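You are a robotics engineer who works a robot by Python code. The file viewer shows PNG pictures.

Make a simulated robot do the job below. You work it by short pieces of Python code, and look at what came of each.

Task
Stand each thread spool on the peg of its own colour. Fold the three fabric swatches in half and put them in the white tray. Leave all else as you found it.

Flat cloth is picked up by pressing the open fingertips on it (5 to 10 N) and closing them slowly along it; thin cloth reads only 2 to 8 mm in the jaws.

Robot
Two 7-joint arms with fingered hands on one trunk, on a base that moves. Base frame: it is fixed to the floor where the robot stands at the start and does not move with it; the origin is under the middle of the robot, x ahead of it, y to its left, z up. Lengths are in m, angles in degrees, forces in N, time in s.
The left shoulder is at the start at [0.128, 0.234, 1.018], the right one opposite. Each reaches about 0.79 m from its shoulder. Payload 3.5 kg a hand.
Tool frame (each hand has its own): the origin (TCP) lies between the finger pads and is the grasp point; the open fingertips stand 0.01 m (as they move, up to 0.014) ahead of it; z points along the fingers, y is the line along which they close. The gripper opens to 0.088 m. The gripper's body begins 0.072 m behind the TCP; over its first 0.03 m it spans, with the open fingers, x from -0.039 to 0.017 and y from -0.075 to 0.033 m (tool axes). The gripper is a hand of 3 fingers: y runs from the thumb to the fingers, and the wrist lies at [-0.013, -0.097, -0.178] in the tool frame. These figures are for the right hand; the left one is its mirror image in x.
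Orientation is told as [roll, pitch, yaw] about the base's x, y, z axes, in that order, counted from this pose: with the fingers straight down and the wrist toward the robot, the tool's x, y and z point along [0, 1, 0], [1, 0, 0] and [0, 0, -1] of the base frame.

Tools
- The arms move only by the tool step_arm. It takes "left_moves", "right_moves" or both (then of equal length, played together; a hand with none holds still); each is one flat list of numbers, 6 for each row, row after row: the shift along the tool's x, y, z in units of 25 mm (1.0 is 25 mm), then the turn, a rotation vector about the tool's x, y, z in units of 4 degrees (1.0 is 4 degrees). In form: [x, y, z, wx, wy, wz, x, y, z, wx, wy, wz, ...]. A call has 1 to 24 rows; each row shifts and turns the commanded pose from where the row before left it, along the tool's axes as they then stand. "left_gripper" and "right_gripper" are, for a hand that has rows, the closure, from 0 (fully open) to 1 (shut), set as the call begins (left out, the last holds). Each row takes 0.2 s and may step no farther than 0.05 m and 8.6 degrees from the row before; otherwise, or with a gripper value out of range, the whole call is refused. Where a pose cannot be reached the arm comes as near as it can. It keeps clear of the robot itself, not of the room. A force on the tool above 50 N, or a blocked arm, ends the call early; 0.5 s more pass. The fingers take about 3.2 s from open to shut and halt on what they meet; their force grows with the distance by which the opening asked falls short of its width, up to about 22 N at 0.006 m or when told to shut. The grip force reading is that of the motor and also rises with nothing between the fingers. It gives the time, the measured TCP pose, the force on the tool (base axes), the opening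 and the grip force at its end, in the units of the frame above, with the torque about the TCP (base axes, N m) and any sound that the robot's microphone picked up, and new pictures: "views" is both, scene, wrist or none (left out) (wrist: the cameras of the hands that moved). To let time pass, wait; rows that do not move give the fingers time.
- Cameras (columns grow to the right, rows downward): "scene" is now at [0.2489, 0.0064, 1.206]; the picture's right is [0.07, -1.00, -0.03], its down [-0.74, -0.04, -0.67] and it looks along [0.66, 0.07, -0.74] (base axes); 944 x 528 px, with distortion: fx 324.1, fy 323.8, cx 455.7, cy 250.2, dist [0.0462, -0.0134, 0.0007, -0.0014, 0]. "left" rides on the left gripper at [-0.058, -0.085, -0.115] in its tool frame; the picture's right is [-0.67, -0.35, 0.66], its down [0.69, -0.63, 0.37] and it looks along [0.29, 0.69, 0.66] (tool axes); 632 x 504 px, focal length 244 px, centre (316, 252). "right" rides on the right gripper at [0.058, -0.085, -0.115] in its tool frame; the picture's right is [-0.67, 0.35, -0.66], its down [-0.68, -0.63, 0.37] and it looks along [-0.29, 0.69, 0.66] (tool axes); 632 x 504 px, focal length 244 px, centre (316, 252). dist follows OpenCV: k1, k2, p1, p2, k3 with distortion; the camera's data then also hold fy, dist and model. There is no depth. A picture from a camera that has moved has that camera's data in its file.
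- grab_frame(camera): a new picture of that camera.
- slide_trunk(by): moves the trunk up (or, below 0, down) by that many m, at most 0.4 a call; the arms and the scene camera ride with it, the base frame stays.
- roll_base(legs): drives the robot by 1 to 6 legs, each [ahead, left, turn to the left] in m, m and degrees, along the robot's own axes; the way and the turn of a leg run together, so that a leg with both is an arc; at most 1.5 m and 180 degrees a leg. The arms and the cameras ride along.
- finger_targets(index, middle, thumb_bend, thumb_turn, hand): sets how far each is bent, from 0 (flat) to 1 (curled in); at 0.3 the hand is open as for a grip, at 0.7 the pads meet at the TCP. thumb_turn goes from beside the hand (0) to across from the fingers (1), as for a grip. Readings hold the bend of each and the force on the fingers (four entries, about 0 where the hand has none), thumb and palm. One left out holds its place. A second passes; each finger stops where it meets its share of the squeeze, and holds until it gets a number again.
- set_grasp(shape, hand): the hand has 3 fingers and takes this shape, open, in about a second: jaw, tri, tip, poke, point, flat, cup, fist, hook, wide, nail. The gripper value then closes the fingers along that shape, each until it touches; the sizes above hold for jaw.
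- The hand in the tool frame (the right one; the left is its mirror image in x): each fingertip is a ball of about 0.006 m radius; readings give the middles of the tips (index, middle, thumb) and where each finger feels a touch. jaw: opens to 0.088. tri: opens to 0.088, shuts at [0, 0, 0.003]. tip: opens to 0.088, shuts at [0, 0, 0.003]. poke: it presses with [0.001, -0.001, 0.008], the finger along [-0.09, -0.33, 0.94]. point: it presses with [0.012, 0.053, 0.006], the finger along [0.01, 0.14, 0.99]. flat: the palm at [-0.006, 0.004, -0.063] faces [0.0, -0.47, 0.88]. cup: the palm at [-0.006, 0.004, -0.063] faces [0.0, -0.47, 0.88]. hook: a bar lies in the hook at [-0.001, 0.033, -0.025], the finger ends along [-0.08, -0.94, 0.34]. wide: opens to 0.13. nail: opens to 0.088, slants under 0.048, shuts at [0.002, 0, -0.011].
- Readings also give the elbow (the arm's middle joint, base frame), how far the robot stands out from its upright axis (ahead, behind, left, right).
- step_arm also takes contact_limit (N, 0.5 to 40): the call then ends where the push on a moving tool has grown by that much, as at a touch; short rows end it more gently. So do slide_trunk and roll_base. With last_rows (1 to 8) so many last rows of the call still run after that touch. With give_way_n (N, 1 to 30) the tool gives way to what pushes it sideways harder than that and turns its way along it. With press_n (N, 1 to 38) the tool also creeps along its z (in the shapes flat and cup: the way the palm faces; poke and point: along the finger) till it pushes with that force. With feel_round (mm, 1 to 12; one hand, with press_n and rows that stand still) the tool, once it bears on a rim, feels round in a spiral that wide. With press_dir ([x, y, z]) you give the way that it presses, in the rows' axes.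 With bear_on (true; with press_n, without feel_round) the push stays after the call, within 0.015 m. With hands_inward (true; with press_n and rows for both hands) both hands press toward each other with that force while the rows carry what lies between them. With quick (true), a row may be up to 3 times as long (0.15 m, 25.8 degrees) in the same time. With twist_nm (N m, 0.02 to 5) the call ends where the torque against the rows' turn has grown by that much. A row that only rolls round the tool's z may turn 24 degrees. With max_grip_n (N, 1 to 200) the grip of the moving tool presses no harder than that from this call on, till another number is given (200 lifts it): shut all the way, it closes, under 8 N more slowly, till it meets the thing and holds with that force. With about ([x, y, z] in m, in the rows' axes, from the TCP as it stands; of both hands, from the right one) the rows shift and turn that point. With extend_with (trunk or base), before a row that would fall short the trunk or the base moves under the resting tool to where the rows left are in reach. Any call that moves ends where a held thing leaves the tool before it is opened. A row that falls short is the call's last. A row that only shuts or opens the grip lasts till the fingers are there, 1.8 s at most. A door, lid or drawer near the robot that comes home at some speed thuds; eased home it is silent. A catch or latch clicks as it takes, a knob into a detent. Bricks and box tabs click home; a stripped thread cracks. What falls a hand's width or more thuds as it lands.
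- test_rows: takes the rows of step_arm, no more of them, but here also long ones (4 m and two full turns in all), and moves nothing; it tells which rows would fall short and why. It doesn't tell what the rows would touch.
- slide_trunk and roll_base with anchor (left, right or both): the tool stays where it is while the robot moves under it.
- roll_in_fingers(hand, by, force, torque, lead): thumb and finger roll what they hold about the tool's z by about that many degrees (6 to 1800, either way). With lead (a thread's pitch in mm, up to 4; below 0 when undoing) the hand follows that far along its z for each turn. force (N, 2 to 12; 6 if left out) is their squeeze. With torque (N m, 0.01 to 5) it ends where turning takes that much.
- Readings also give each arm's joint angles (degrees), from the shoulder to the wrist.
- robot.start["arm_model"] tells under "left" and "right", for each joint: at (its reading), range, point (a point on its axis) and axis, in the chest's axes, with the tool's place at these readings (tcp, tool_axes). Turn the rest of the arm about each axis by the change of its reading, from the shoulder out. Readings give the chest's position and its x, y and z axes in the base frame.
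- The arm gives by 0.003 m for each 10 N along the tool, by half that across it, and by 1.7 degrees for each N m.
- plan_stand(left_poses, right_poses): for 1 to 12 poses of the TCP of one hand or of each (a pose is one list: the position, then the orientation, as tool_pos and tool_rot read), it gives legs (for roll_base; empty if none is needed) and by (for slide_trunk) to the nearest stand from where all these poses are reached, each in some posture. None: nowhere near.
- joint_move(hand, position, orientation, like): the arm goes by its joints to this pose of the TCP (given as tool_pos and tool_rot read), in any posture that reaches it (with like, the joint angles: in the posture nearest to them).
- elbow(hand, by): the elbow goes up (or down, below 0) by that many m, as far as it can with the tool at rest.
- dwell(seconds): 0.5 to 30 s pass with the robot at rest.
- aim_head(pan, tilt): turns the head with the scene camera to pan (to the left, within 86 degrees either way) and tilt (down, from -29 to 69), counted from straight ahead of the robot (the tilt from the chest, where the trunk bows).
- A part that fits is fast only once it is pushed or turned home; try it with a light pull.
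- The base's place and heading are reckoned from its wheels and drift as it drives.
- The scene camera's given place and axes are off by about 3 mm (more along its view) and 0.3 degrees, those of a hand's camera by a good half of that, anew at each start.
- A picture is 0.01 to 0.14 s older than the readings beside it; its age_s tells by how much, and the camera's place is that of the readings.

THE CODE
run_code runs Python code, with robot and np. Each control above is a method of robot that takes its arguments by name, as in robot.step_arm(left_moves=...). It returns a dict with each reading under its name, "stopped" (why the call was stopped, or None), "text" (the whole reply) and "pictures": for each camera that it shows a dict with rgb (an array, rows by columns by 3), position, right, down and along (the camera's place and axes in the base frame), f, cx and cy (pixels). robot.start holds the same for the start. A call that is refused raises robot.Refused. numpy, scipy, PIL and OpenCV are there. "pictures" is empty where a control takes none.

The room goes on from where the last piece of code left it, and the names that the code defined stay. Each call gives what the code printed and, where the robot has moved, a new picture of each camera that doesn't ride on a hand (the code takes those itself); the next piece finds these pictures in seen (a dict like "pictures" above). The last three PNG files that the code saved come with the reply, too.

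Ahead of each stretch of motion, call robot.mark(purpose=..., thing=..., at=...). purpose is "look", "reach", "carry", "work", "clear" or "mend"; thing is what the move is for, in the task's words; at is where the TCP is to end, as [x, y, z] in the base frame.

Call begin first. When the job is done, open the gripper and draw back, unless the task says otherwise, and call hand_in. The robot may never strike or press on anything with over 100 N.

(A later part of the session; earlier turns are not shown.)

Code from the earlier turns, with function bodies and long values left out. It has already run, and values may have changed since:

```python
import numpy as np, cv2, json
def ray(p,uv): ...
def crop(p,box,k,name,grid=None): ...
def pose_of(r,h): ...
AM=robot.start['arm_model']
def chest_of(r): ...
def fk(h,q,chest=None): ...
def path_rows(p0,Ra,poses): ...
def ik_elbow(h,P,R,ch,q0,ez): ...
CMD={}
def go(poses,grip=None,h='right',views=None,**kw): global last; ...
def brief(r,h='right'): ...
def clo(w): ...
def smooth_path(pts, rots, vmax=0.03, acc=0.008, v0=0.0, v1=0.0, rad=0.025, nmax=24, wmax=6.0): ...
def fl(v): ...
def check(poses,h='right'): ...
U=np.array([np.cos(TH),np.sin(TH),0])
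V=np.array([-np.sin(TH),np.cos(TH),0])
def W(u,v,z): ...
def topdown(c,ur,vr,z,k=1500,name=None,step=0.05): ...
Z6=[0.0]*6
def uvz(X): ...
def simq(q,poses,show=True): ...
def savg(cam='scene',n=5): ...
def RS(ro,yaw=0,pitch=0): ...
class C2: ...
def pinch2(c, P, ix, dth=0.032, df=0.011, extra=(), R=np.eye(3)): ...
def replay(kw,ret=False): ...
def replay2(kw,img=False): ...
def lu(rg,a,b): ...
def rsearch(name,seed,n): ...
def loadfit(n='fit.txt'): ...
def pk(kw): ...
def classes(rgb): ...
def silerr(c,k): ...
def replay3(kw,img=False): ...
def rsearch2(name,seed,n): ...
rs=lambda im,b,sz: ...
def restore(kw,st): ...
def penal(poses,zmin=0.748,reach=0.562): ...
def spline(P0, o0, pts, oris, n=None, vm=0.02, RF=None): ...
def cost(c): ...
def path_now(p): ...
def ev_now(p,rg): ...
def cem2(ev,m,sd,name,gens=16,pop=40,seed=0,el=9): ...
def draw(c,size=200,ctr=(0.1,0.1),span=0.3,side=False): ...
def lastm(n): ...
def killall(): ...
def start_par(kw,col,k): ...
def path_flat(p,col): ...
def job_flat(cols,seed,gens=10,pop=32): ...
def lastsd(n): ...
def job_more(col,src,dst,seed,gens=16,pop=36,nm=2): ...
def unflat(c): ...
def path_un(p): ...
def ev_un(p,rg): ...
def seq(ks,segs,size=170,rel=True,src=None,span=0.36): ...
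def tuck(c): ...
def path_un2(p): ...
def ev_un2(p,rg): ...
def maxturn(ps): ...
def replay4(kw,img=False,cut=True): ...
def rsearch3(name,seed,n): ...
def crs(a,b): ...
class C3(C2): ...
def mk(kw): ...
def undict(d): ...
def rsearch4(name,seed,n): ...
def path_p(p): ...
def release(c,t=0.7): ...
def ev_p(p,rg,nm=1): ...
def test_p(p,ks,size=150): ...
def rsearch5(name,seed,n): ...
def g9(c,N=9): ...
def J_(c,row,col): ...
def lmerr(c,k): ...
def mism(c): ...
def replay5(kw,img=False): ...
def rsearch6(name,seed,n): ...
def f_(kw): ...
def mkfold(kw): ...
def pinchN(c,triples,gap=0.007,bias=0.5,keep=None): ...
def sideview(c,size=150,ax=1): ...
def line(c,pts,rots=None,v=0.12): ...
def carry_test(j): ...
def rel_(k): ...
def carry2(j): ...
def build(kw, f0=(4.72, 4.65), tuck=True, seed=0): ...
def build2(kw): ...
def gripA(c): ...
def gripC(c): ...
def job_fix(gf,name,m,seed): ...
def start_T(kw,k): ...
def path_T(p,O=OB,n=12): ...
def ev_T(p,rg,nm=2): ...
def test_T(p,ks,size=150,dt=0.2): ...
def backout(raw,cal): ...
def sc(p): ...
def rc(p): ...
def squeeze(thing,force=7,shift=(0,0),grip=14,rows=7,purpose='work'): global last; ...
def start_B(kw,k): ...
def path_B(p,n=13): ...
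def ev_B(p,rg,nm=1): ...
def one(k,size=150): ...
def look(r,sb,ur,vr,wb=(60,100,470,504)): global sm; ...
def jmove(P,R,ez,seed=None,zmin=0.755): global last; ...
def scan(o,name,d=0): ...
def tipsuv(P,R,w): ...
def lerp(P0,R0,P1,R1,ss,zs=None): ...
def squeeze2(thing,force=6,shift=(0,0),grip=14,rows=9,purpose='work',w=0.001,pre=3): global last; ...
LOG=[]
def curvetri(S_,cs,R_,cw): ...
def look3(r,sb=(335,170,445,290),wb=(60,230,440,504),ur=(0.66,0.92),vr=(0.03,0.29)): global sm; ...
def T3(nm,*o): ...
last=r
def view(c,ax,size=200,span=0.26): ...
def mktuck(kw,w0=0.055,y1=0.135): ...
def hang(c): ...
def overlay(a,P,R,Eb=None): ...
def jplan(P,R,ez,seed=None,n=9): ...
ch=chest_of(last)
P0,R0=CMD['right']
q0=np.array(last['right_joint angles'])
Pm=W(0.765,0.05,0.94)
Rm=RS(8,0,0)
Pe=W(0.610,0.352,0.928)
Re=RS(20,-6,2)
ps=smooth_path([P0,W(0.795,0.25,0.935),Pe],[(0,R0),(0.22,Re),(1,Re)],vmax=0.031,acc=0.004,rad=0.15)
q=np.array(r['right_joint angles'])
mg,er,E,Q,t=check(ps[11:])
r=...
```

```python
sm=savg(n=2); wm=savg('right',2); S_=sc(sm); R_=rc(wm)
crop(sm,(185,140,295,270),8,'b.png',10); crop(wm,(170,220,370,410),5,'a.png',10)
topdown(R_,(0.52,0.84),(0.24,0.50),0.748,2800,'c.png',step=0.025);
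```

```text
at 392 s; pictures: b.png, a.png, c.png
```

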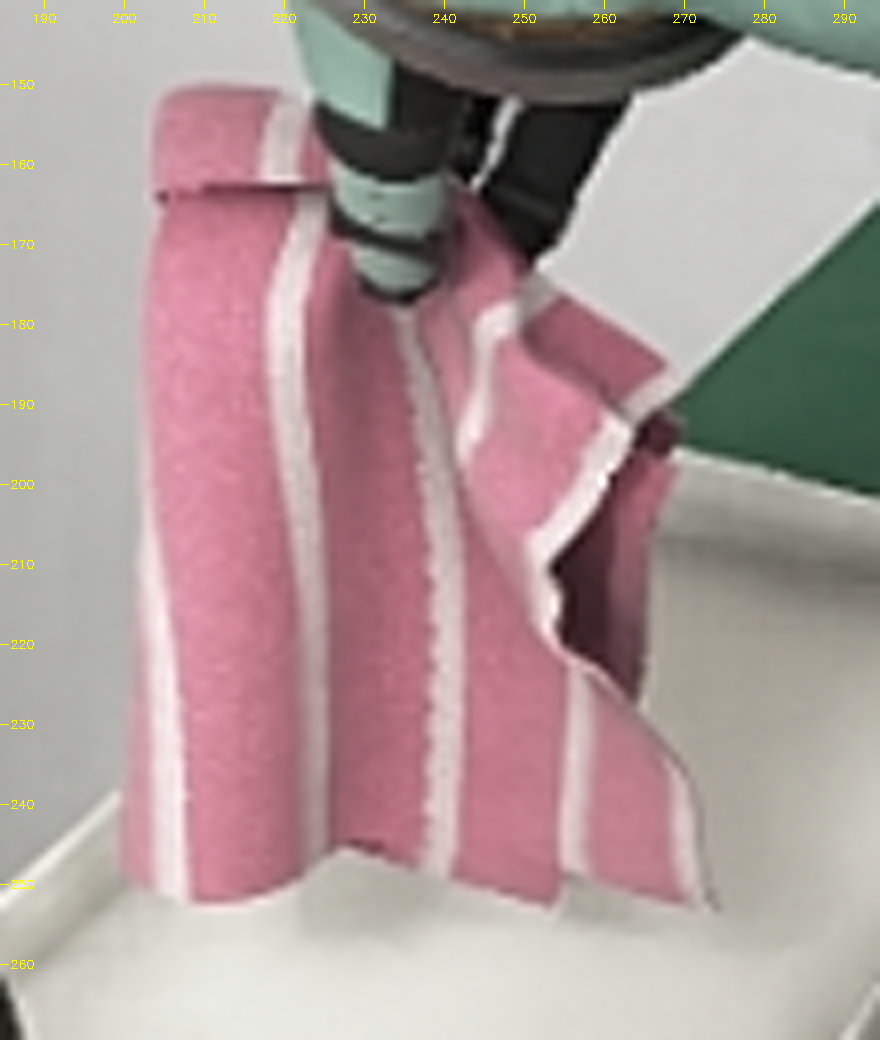

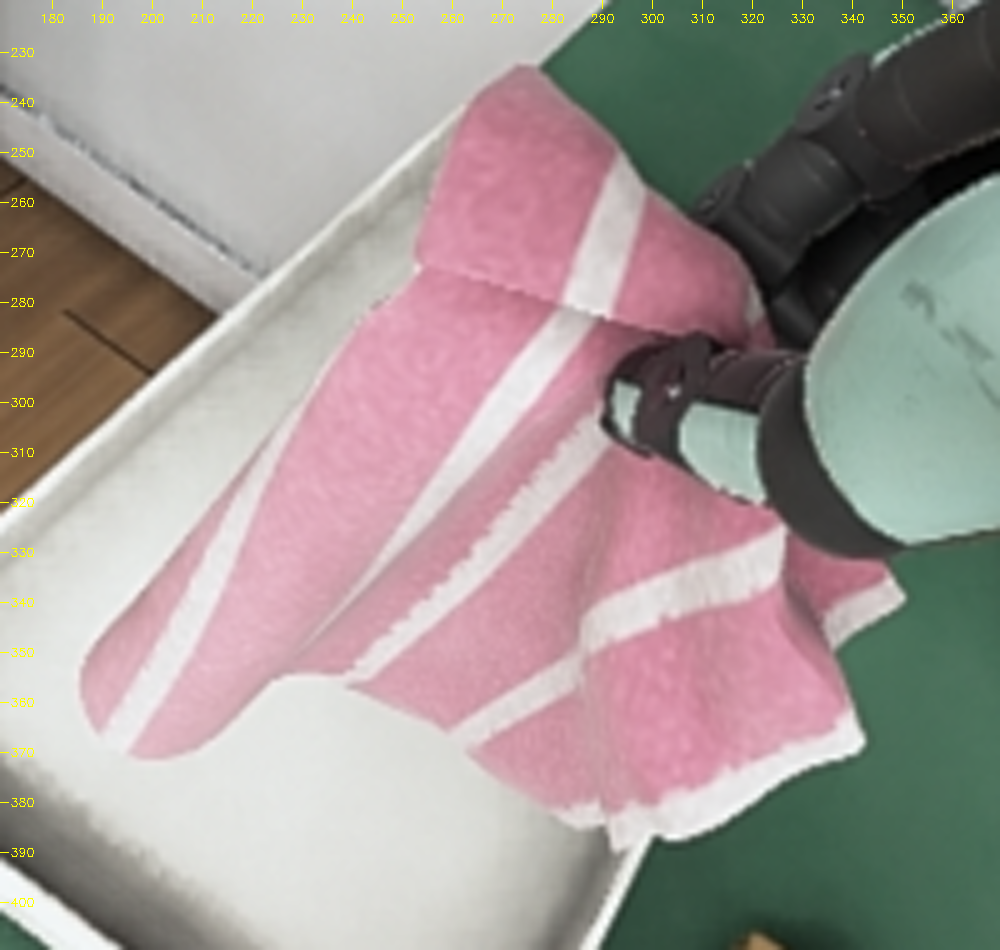

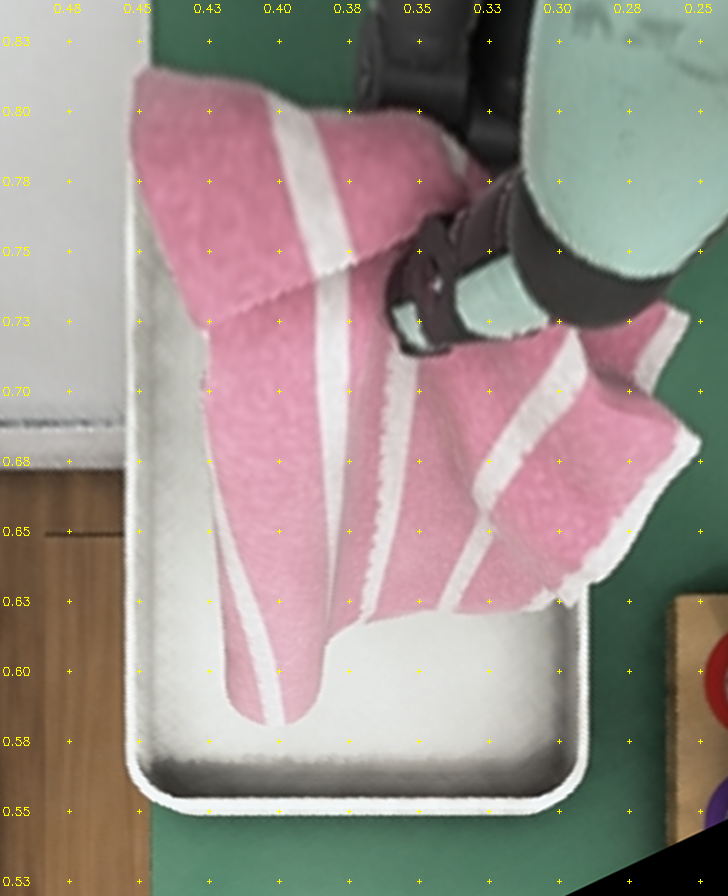

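```python
T3('s4 end',(S_,(205.7,252)),(R_,(193,369)))
T3('s5 end',(S_,(224,248)),(R_,(225,355)))
T3('s6 end',(S_,(239.3,249)),(R_,(240,356)))
T3('s7 end',(S_,(256.3,249)),(R_,(261,367)))
T3('s8 end',(S_,(273,253)),(R_,(283,383)))
T3('kink',(S_,(252,217)),(R_,(293,388)))
T3('top corner',(S_,(268.5,186)),(R_,(350,338)))
T3('top fold',(S_,(204,163)),(R_,(253,272)))
for px in [(254,253.3),(199.5,247)]:
    d=ray(S_,np.array(px))[0]
    for z in (0.77,0.78): X=S_['position']+d*(z-S_['position'][2])/d[2]; print(px,np.round(uvz(X),3))
print(uvz(np.array(r['right_tool_pos'])))
```

```text
s4 end [0.5717 0.3957 0.7909] [1.  1.6]
s5 end [0.597  0.3832 0.7832] [2.8 4.1]
s6 end [0.6087 0.3696 0.7746] [1.5 2.1]
s7 end [0.6109 0.3443 0.7807] [0.8 1.1]
s8 end [0.6101 0.3166 0.7821] [1.2 1.7]
kink [0.5802 0.3234 0.8768] [0.2 0.5]
top corner [0.6126 0.3128 0.9145] [0.8 1.7]
top fold [0.5984 0.3859 0.9337] [0.1 0.1]
(254, 253.3) [0.609 0.349 0.77 ]
(254, 253.3) [0.6   0.343 0.78 ]
(199.5, 247) [0.596 0.426 0.77 ]
(199.5, 247) [0.587 0.418 0.78 ]
[0.6097 0.3519 0.9279]
at 392 s; pictures: none, as the robot has not moved
```

```python
P0,R0=CMD['right']
Pe=W(0.682,0.368,0.826); Re=RS(14,-3,0)
ps=smooth_path([P0,W(0.592,0.353,0.90),W(0.592,0.354,0.874),W(0.625,0.358,0.865),W(0.66,0.364,0.845),Pe],[(0,R0),(0.3,R0),(1,Re)],vmax=0.012,acc=0.003,rad=0.012)
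mg,er,E,Q,t=check(ps); print(len(ps),mg,er,t,maxturn(ps),Q[-1].round(0),uvz(E[-1]))
assert mg>10 and er<1e-3
r=go(ps,views='both'); brief(r); LOG.append(r)
sm=savg(n=2); crop(sm,(170,140,340,310),6,'b.png',10); crop(r['pictures']['right'],(60,160,440,504),3,'a.png',20)
topdown(rc(r['pictures']['right']),(0.52,0.84),(0.24,0.50),0.725,2800,'c.png',step=0.025);
```

```text
18 22.783252776618838 1.2058816579644288e-07 every row is in reach 0.7182221387325093 [  74.   57.  -39.   85.   72. -110.  127.] [0.58   0.0228 0.9436]
t 395.5 stop None pos [0.6309, 0.4494, 0.8251] [14.1, -0.1, 10.4] err [ 0.  -0.7 -0.9] F [-0.3, 0.8, -0.7] w 0.0043 gf 17.1 [0.0, 0.0, 0.0, 0.0, 0.0, 0.1] 
   q [72.4, 56.5, -38.0, 84.5, 70.4, -108.8, 126.4] elb [0.571, 0.092, 0.943] tips [[0.0045, 0.0118, 0.0019], [-0.0082, 0.0076, 0.0043], [0.0019, -0.0022, 0.0012]]
at 396 s; pictures: scene, b.png, a.png, c.png
```

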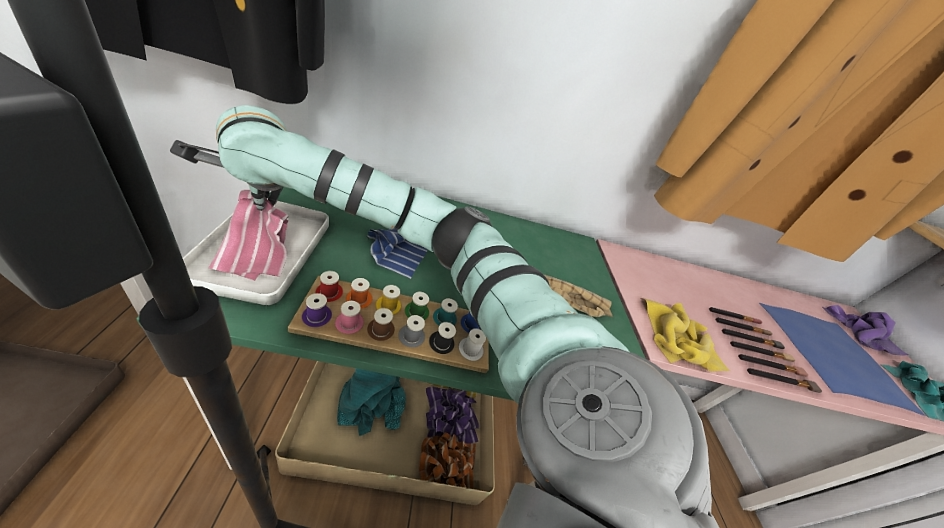

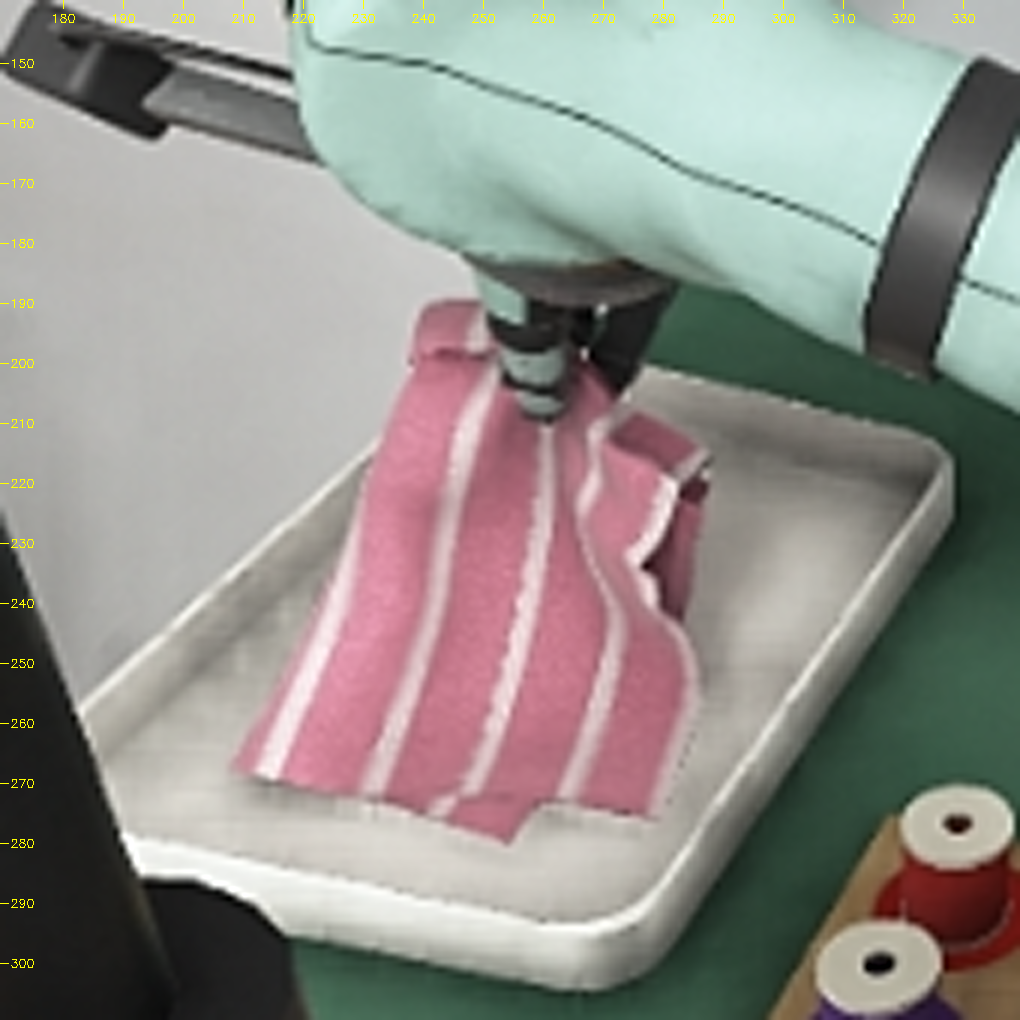

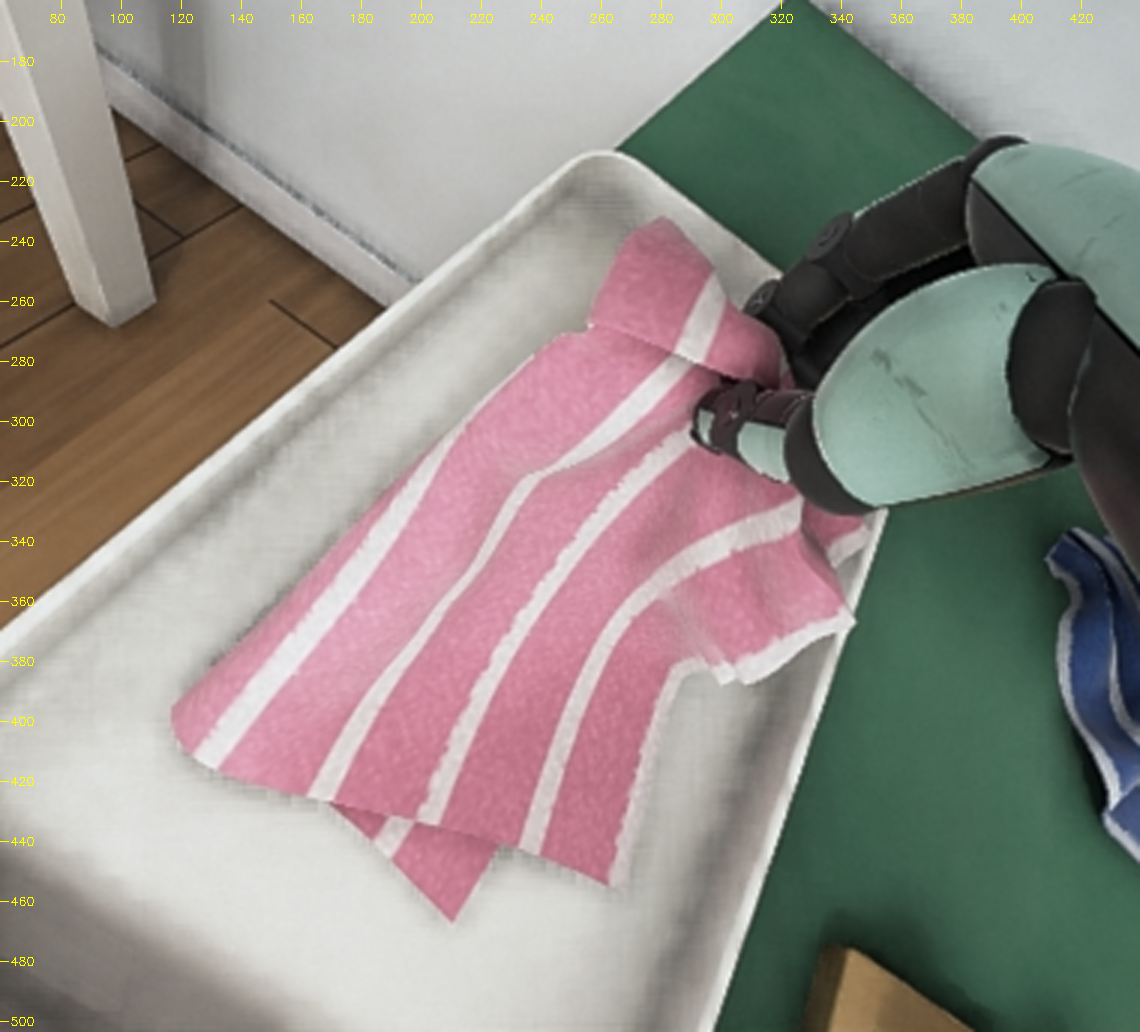

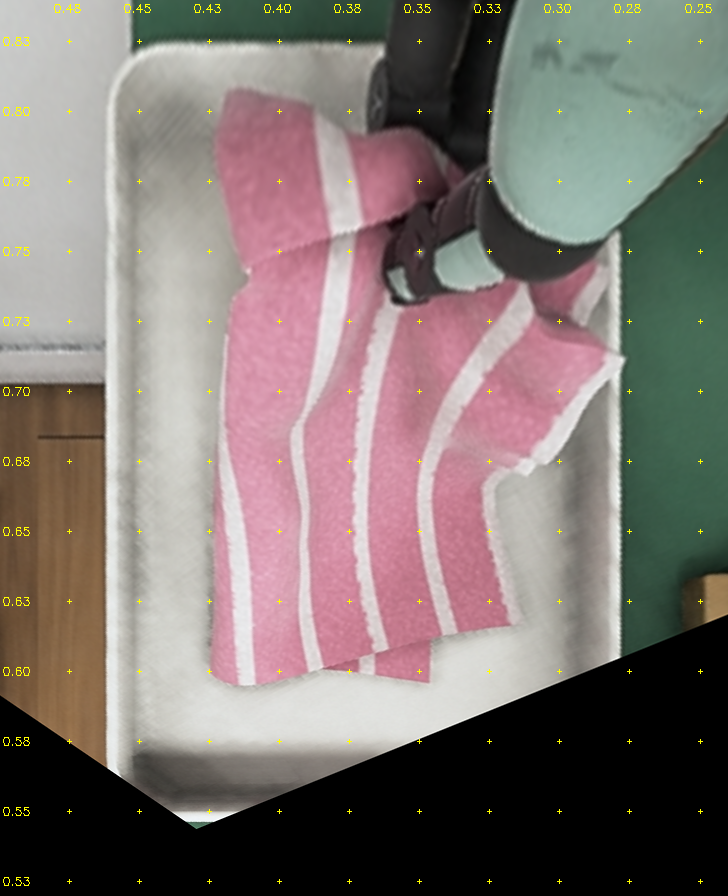

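```python
P0,R0=CMD['right']
Pe=W(0.738,0.376,0.745); Re=RS(8,0,0)
ps=smooth_path([P0,W(0.708,0.372,0.797),W(0.730,0.375,0.765),Pe],[(0,R0),(1,Re)],vmax=0.012,acc=0.003,rad=0.012)
mg,er,E,Q,t=check(ps); print(len(ps),mg,er,t,maxturn(ps),Q[-1].round(0),uvz(E[-1]))
assert mg>10 and er<1e-3 and E[:,2].min()>0.87
r=go(ps,views='both'); brief(r); LOG.append(r)
def lookT(r,z=0.725):
    global sm
    sm=savg(n=3); crop(sm,(170,160,340,310),6,'b.png',10); crop(r['pictures']['right'],(40,140,440,504),2.8,'a.png',20)
    topdown(rc(r['pictures']['right']),(0.54,0.84),(0.25,0.49),z,3000,'c.png',step=0.025)
lookT(r)
```

```text
13 45.70819737769568 5.832963564822467e-08 every row is in reach 0.7518576788511293 [ 75.  48. -44.  59.  60. -94. 113.] [0.5564 0.0609 0.9267]
t 398.5 stop None pos [0.6854, 0.4649, 0.7439] [8.1, 0.3, 7.1] err [-0.  -0.1 -1.1] F [0.1, -0.3, -0.2] w 0.0043 gf 16.5 [0.1, 0.0, 0.1, 0.0, 0.1, 0.0] 
   q [74.5, 47.8, -42.6, 59.0, 59.3, -93.4, 112.5] elb [0.544, 0.128, 0.925] tips [[0.0045, 0.0118, 0.0019], [-0.0082, 0.0076, 0.0043], [0.0019, -0.0022, 0.0012]]
at 398 s; pictures: scene, b.png, a.png, c.png
```

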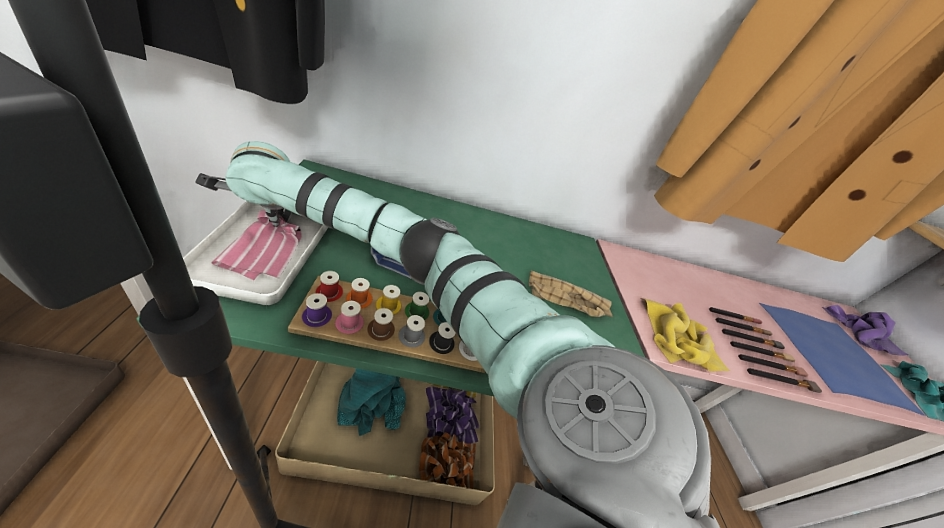

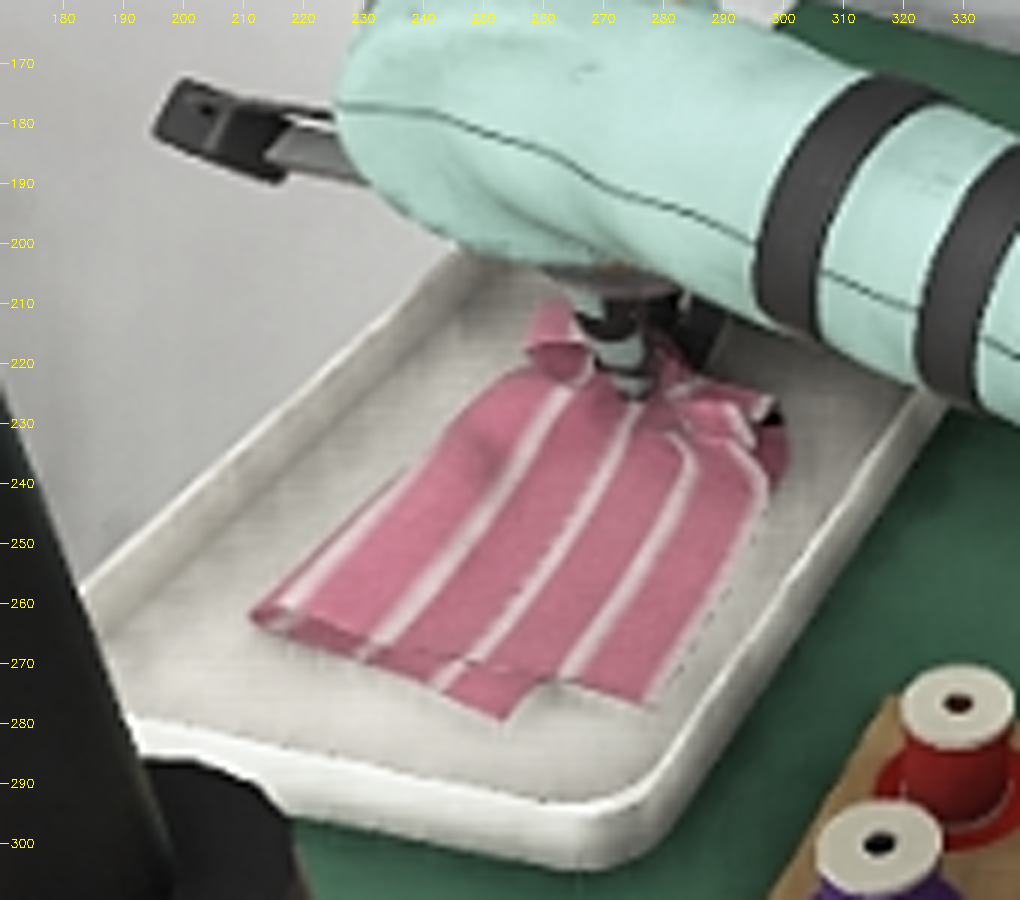

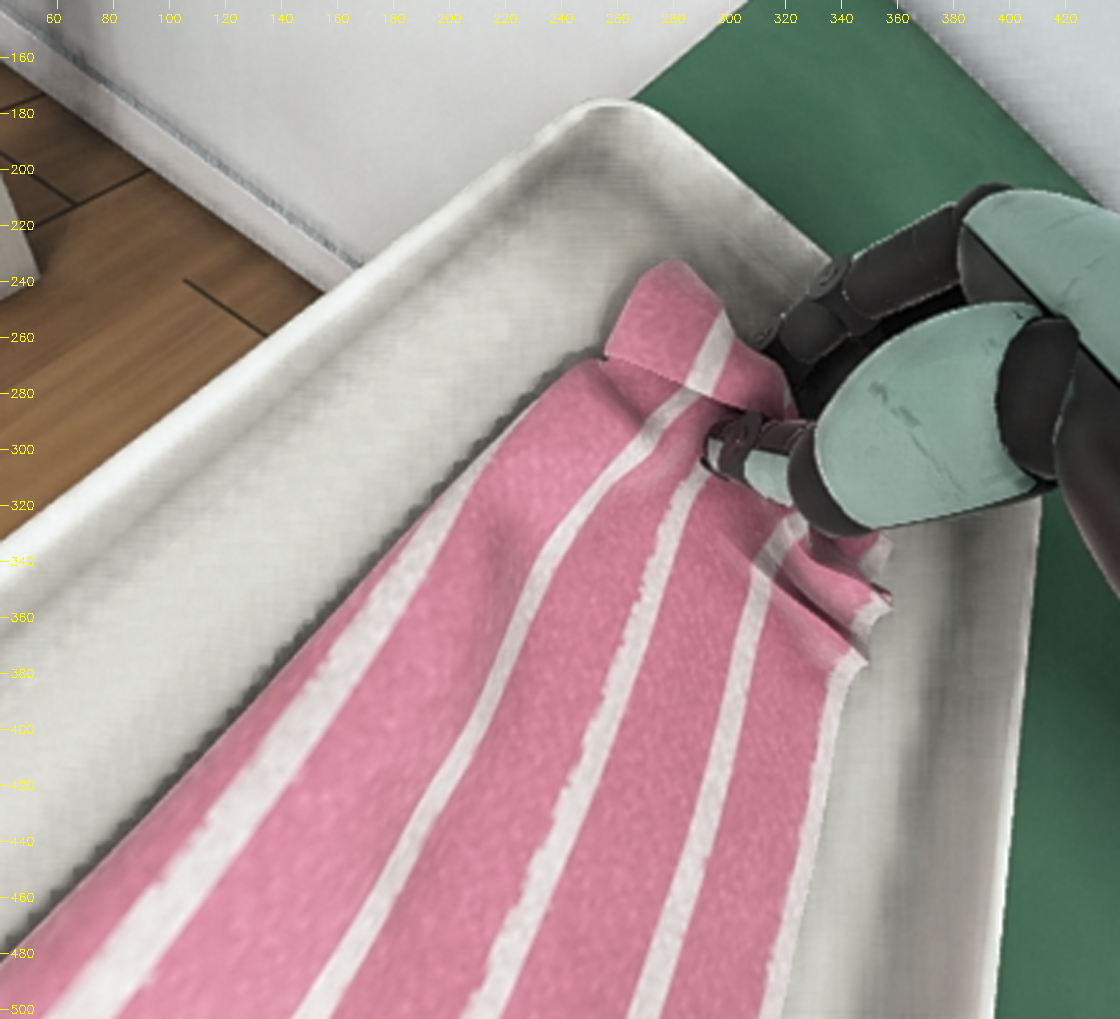

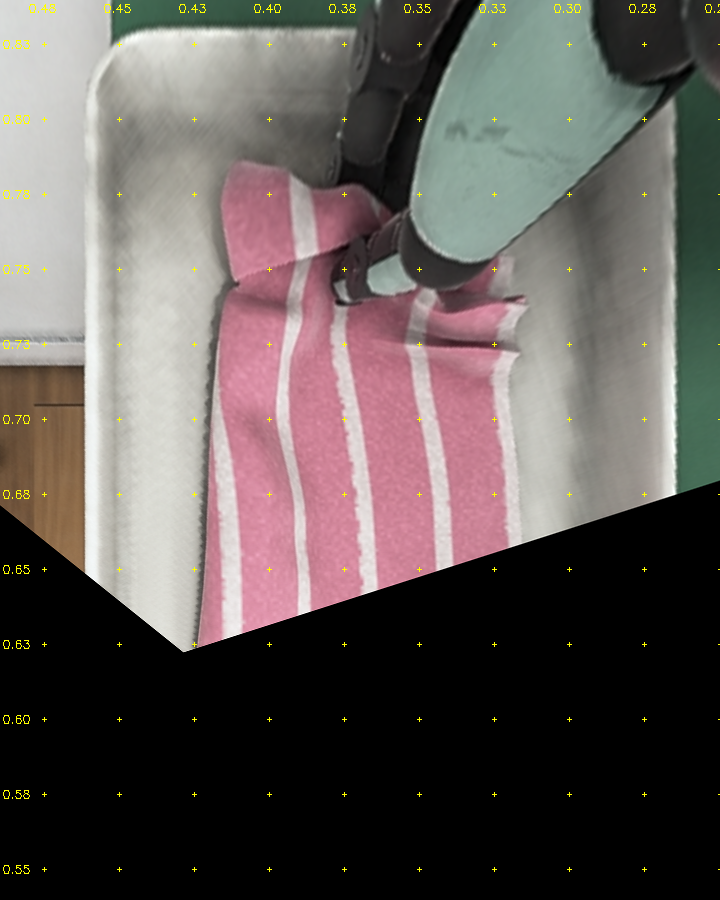

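```python
P0,R0=CMD['right']
Pe=W(0.640,0.329,0.785); Re=RS(3,0,0)
ps=[(P0+U*0.002*i,R0) for i in (1,2,3)]
P1=ps[-1][0]
ps+=smooth_path([P1,W(0.746,0.376,0.785),W(0.70,0.355,0.797),Pe],[(0,R0),(1,Re)],vmax=0.016,acc=0.004,rad=0.02)
mg,er,E,Q,t=check(ps); print(len(ps),mg,er,t,maxturn(ps),Q[-1].round(0),uvz(E[-1]))
assert mg>10 and er<1e-3 and E[:,2].min()>0.87
robot.mark(purpose='clear',thing='pink fabric swatch',at=fl(ps[7][0]))
r=go(ps[:8],grip=clo(0.036))
robot.mark(purpose='reach',thing='pink fabric swatch near corner',at=fl(Pe))
r=go(ps[8:],views='both'); brief(r); LOG.append(r)
lookT(r)
```

```text
17 30.645285578632013 5.719513676076141e-08 every row is in reach 0.5016876653053216 [  69.   54.  -40.   91.   80. -130.  141.] [0.5715 0.022  0.9209]
t 402.8 stop None pos [0.5943, 0.406, 0.7841] [3.1, 0.0, 7.3] err [ 0.3 -0.2 -0.9] F [1.2, -0.2, 0.5] w 0.0362 gf 0.0 [0.0, 0.1, 0.0, 0.0, 0.0, 0.0] 
   q [69.5, 54.7, -40.9, 91.7, 80.2, -129.1, 141.6] elb [0.566, 0.091, 0.923] tips [[0.0047, 0.0247, 0.0035], [-0.0098, 0.024, 0.0028], [0.0008, -0.0237, 0.0014]]
at 403 s; pictures: scene, b.png, a.png, c.png
```

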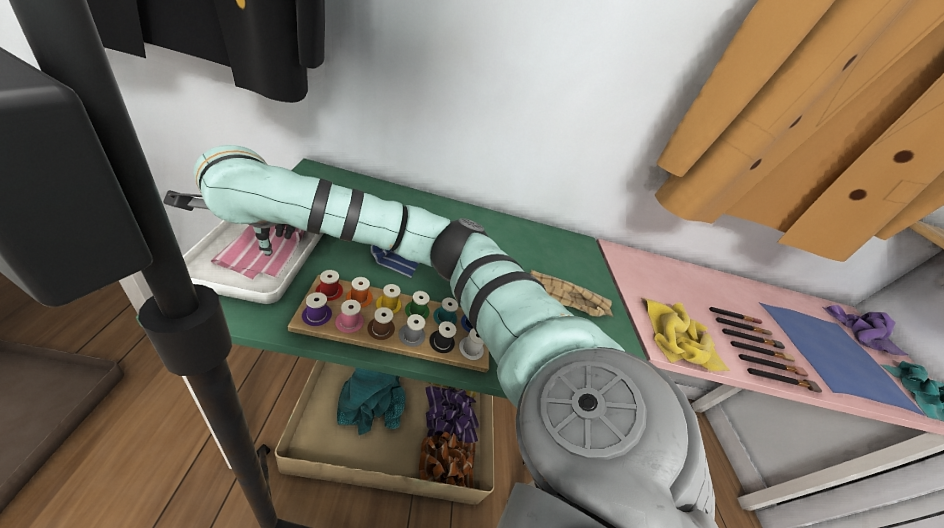

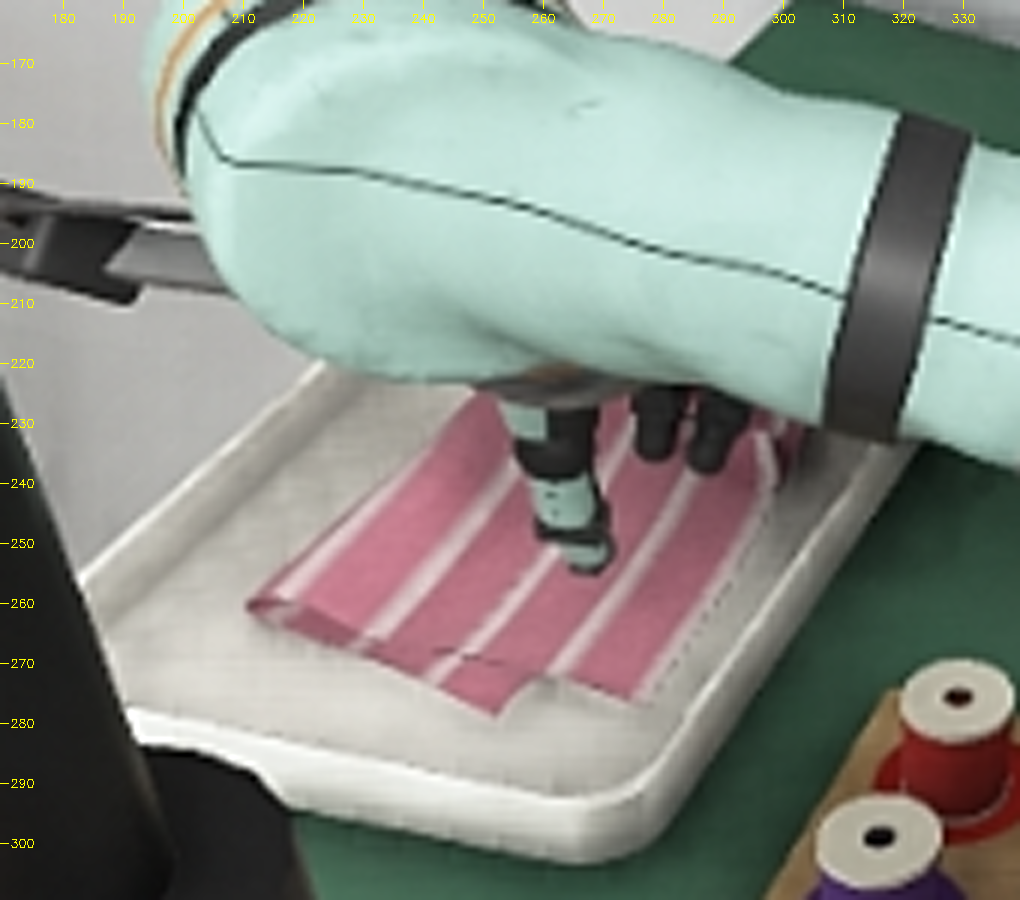

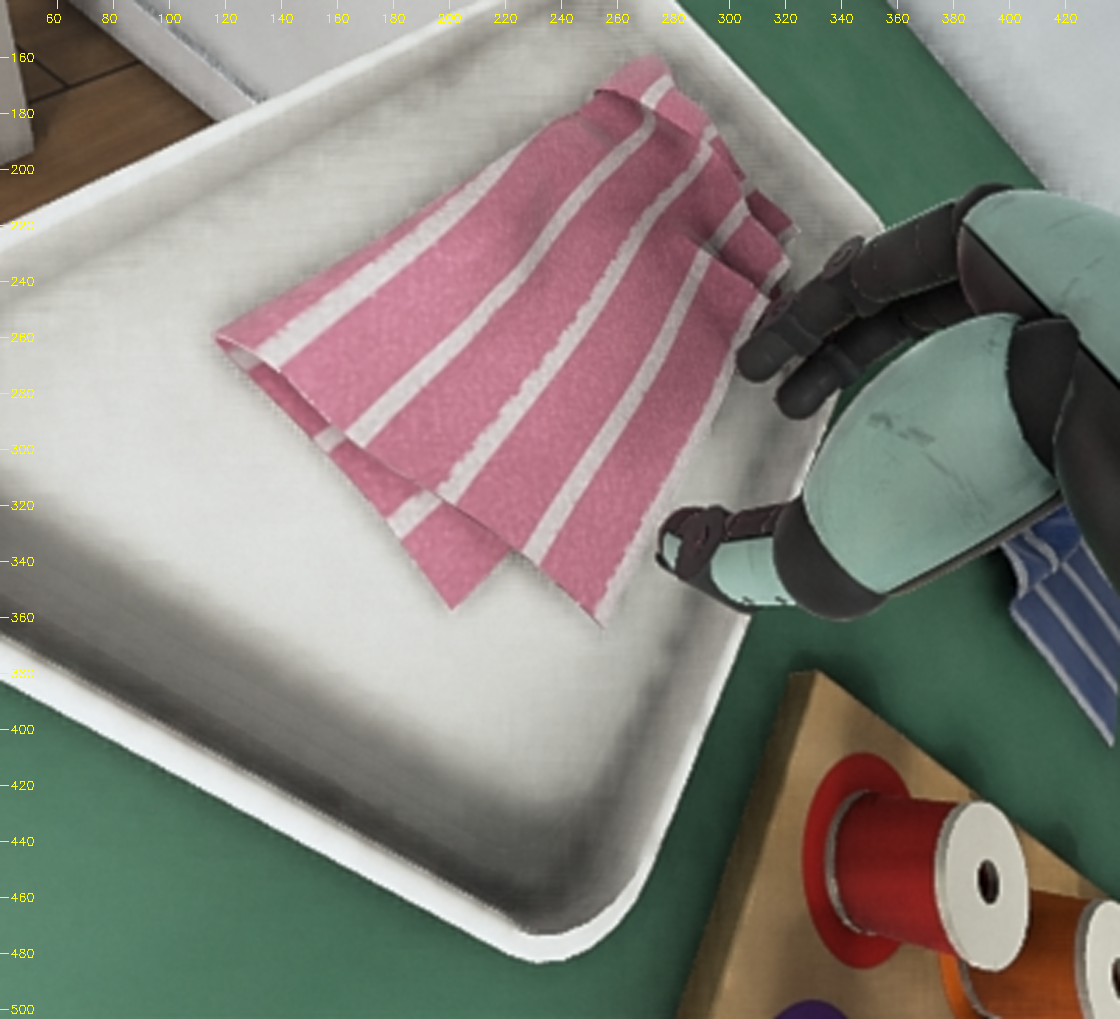

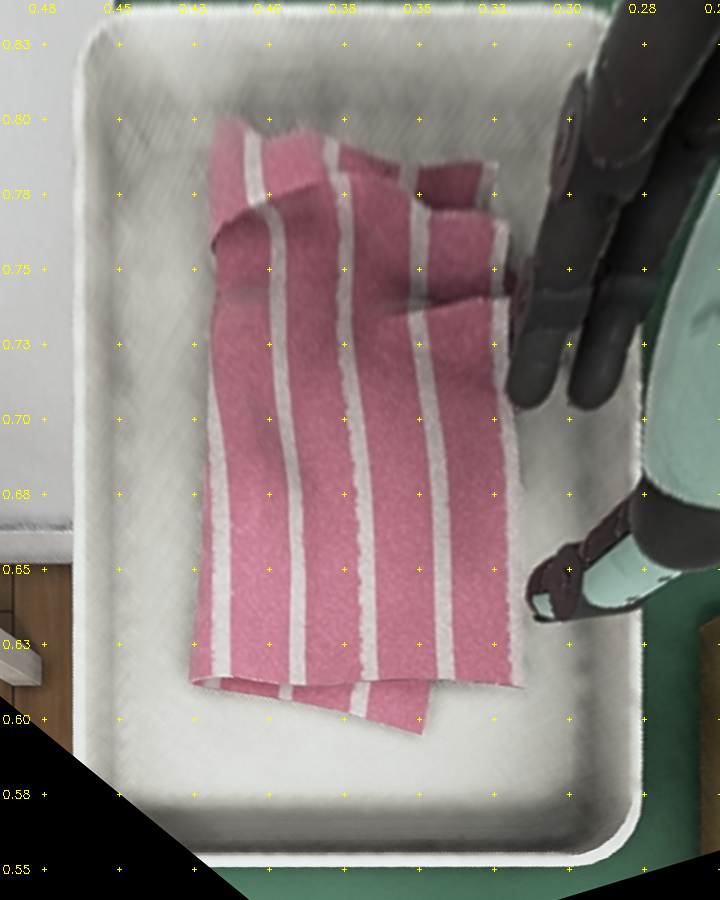

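```python
P0,R0=CMD['right']
Pg=W(0.6365,0.3305,0.740); Rg=RS(0,0,-1.5)
print(tipsuv(Pg,Rg,0.036))
ps=lerp(P0,R0,Pg,Rg,[0.3,0.65,0.9,1,1,1],[0.08,0.28,0.54,0.78,0.94,1])
mg,er,E,Q,t=check(ps); print(len(ps),mg,er,t,Q[-1].round(0),uvz(E[-1]))
assert mg>10 and er<1e-3 and E[:,2].min()>0.86
robot.mark(purpose='reach',thing='pink fabric swatch near corner',at=fl(Pg))
r=go(ps,contact_limit=8) if False else go(ps)
r=robot.step_arm(right_moves=Z6*4,press_n=6,views='both'); last=r; CMD['right']=pose_of(r,'right'); brief(r); LOG.append(r)
print(np.round([uvz(np.array(r['right_tool_pos'])+pose_of(r,'right')[1]@np.array(t)) for t in r['right_fingertips']],4))
lookT(r)
```

```text
[array([0.6599, 0.3355, 0.7364]), array([0.6604, 0.3215, 0.7364]), array([0.6125, 0.3305, 0.7386])]
6 30.497103912094218 1.897723497112692e-08 every row is in reach [  68.   51.  -43.   86.   76. -125.  138.] [0.564  0.0291 0.9053]
t 405.3 stop None pos [0.5909, 0.4068, 0.7366] [0.2, 1.0, 7.2] err [0. 0. 0.] F [0.6, -0.8, 6.1] w 0.0365 gf 0.0 [0.0, 0.0, 0.0, 0.0, 0.1, 0.1] 
   q [67.5, 51.0, -43.4, 86.5, 74.8, -124.2, 138.1] elb [0.555, 0.097, 0.903] tips [[0.0053, 0.0244, 0.0022], [-0.0098, 0.024, 0.0028], [0.0008, -0.0237, 0.0014]]
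[[0.6613 0.3354 0.734 ]
 [0.6609 0.3203 0.7333]
 [0.6132 0.3308 0.7356]]
at 405 s; pictures: scene, b.png, a.png, c.png
```

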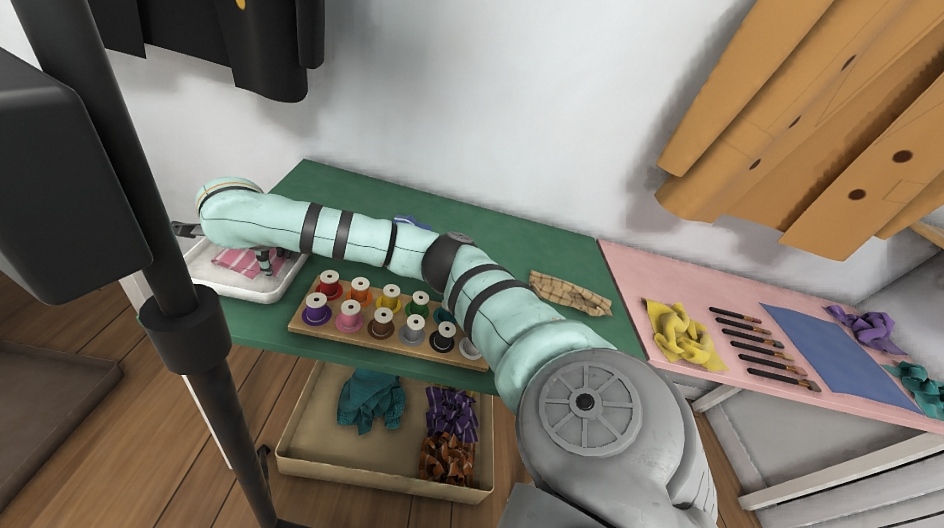

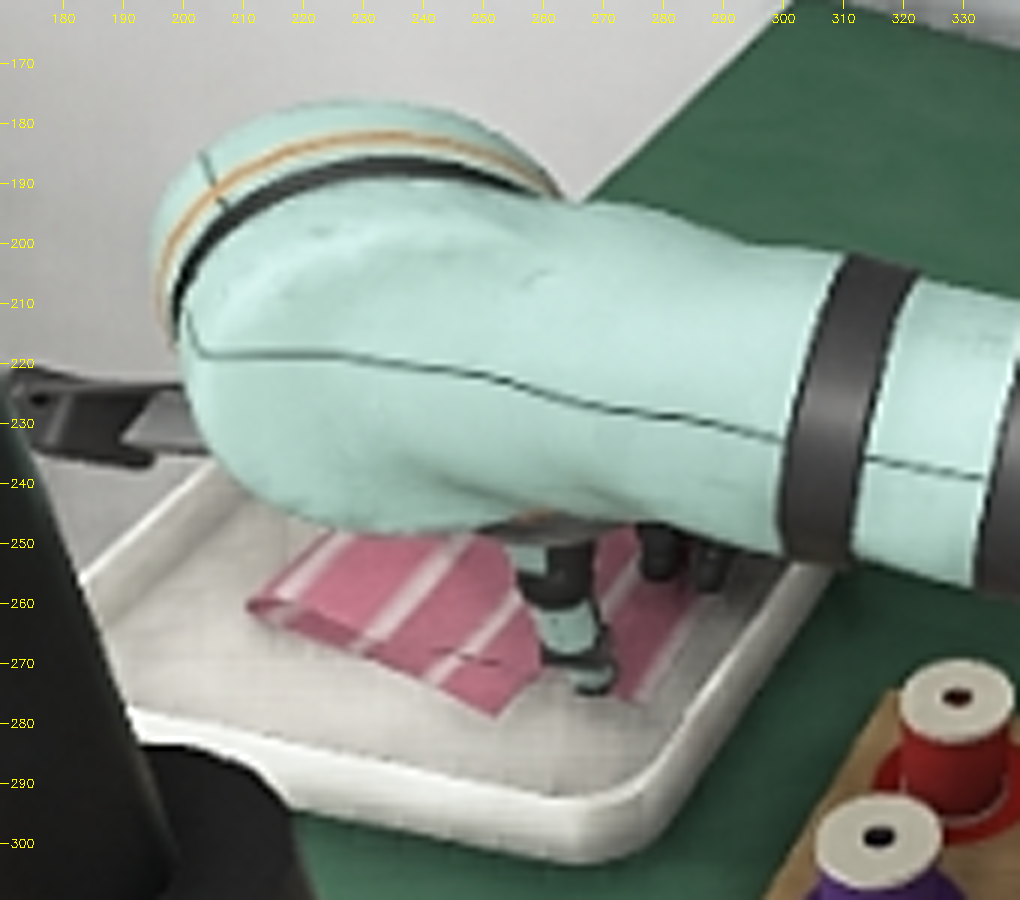

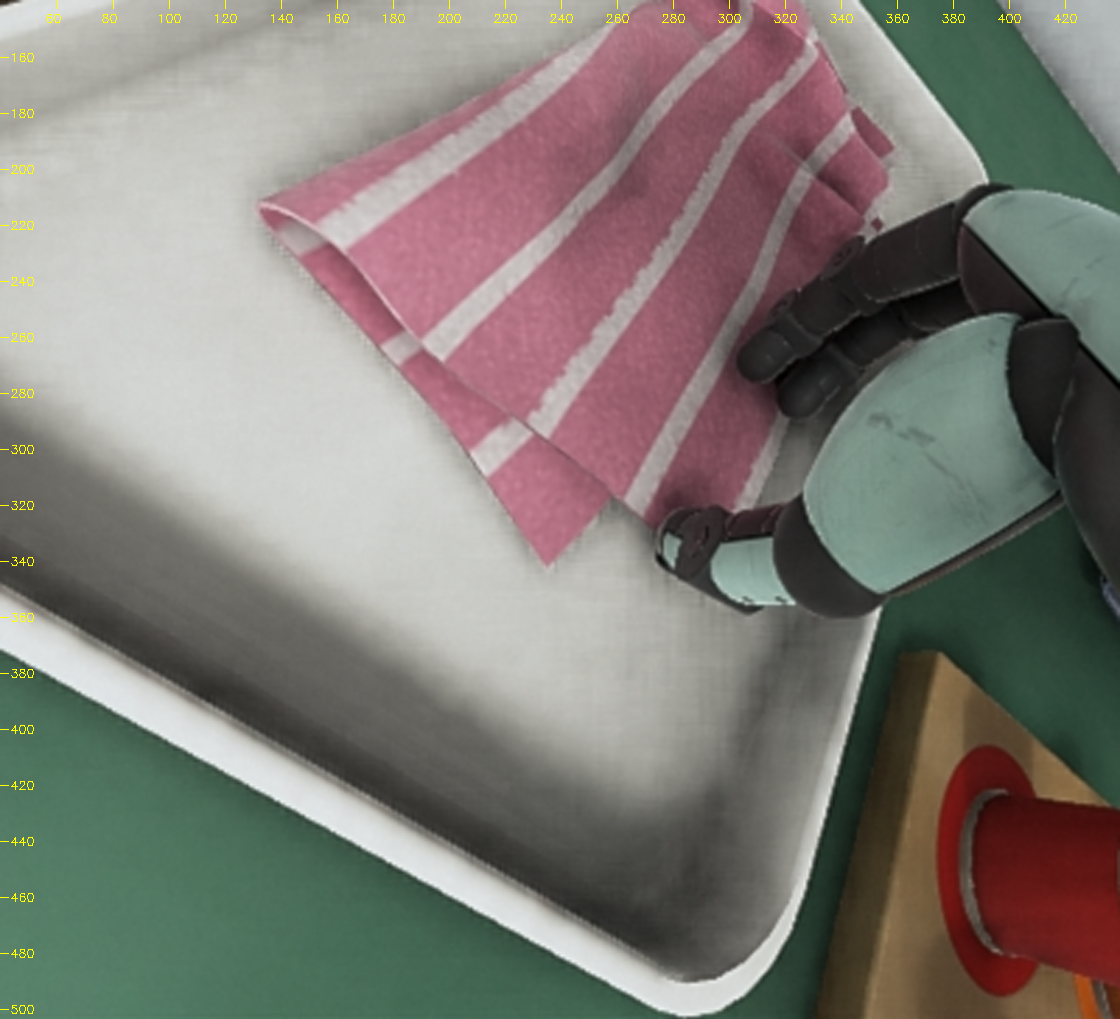

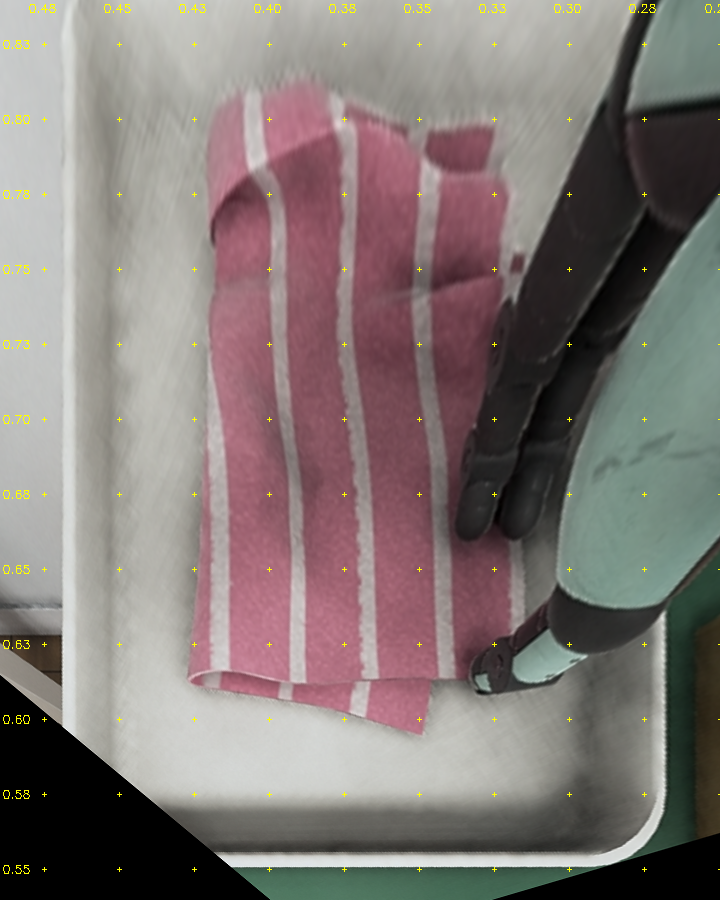

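```python
P0,R0=CMD['right']; Rg=RS(0,0,2.0); P1=P0+U*0.001
robot.mark(purpose='work',thing='pinch the top corner of the pink fabric swatch',at=fl(P0+U*0.013))
r=robot.step_arm(right_moves=path_rows(P0,R0,[(P1,Rg)])+Z6,press_n=6); last=r
print(r['right_contact_force'],np.round([uvz(np.array(r['right_tool_pos'])+pose_of(r,'right')[1]@np.array(t)) for t in r['right_fingertips']],4))
r=robot.step_arm(right_moves=[0,0.0018/0.025,0,0,0,0]*7+Z6*3,press_n=6,right_gripper=1.0,max_grip_n=15,views='both'); last=r
CMD['right']=(pose_of(r,'right')[0]-[0,0,0.002],Rg); brief(r); LOG.append(r)
lookT(r,0.728)
```

```text
[0.0, 0.5, 4.6] [[0.6616 0.3354 0.7342]
 [0.6613 0.3203 0.7336]
 [0.6122 0.3302 0.7329]]
t 408.6 stop None pos [0.6036, 0.4086, 0.7364] [-0.4, -1.6, 7.3] err [0. 0. 2.] F [0.1, 0.6, 5.5] w 0.0 gf 14.6 [0.0, 0.0, 0.0, 0.0, 0.0, 0.0] 
   q [67.9, 51.0, -44.2, 84.9, 71.6, -122.8, 136.4] elb [0.555, 0.098, 0.904] tips [[0.0036, 0.0046, 0.0028], [-0.0098, 0.0034, 0.0041], [-0.0005, -0.0068, 0.0028]]
at 409 s; pictures: scene, b.png, a.png, c.png
```

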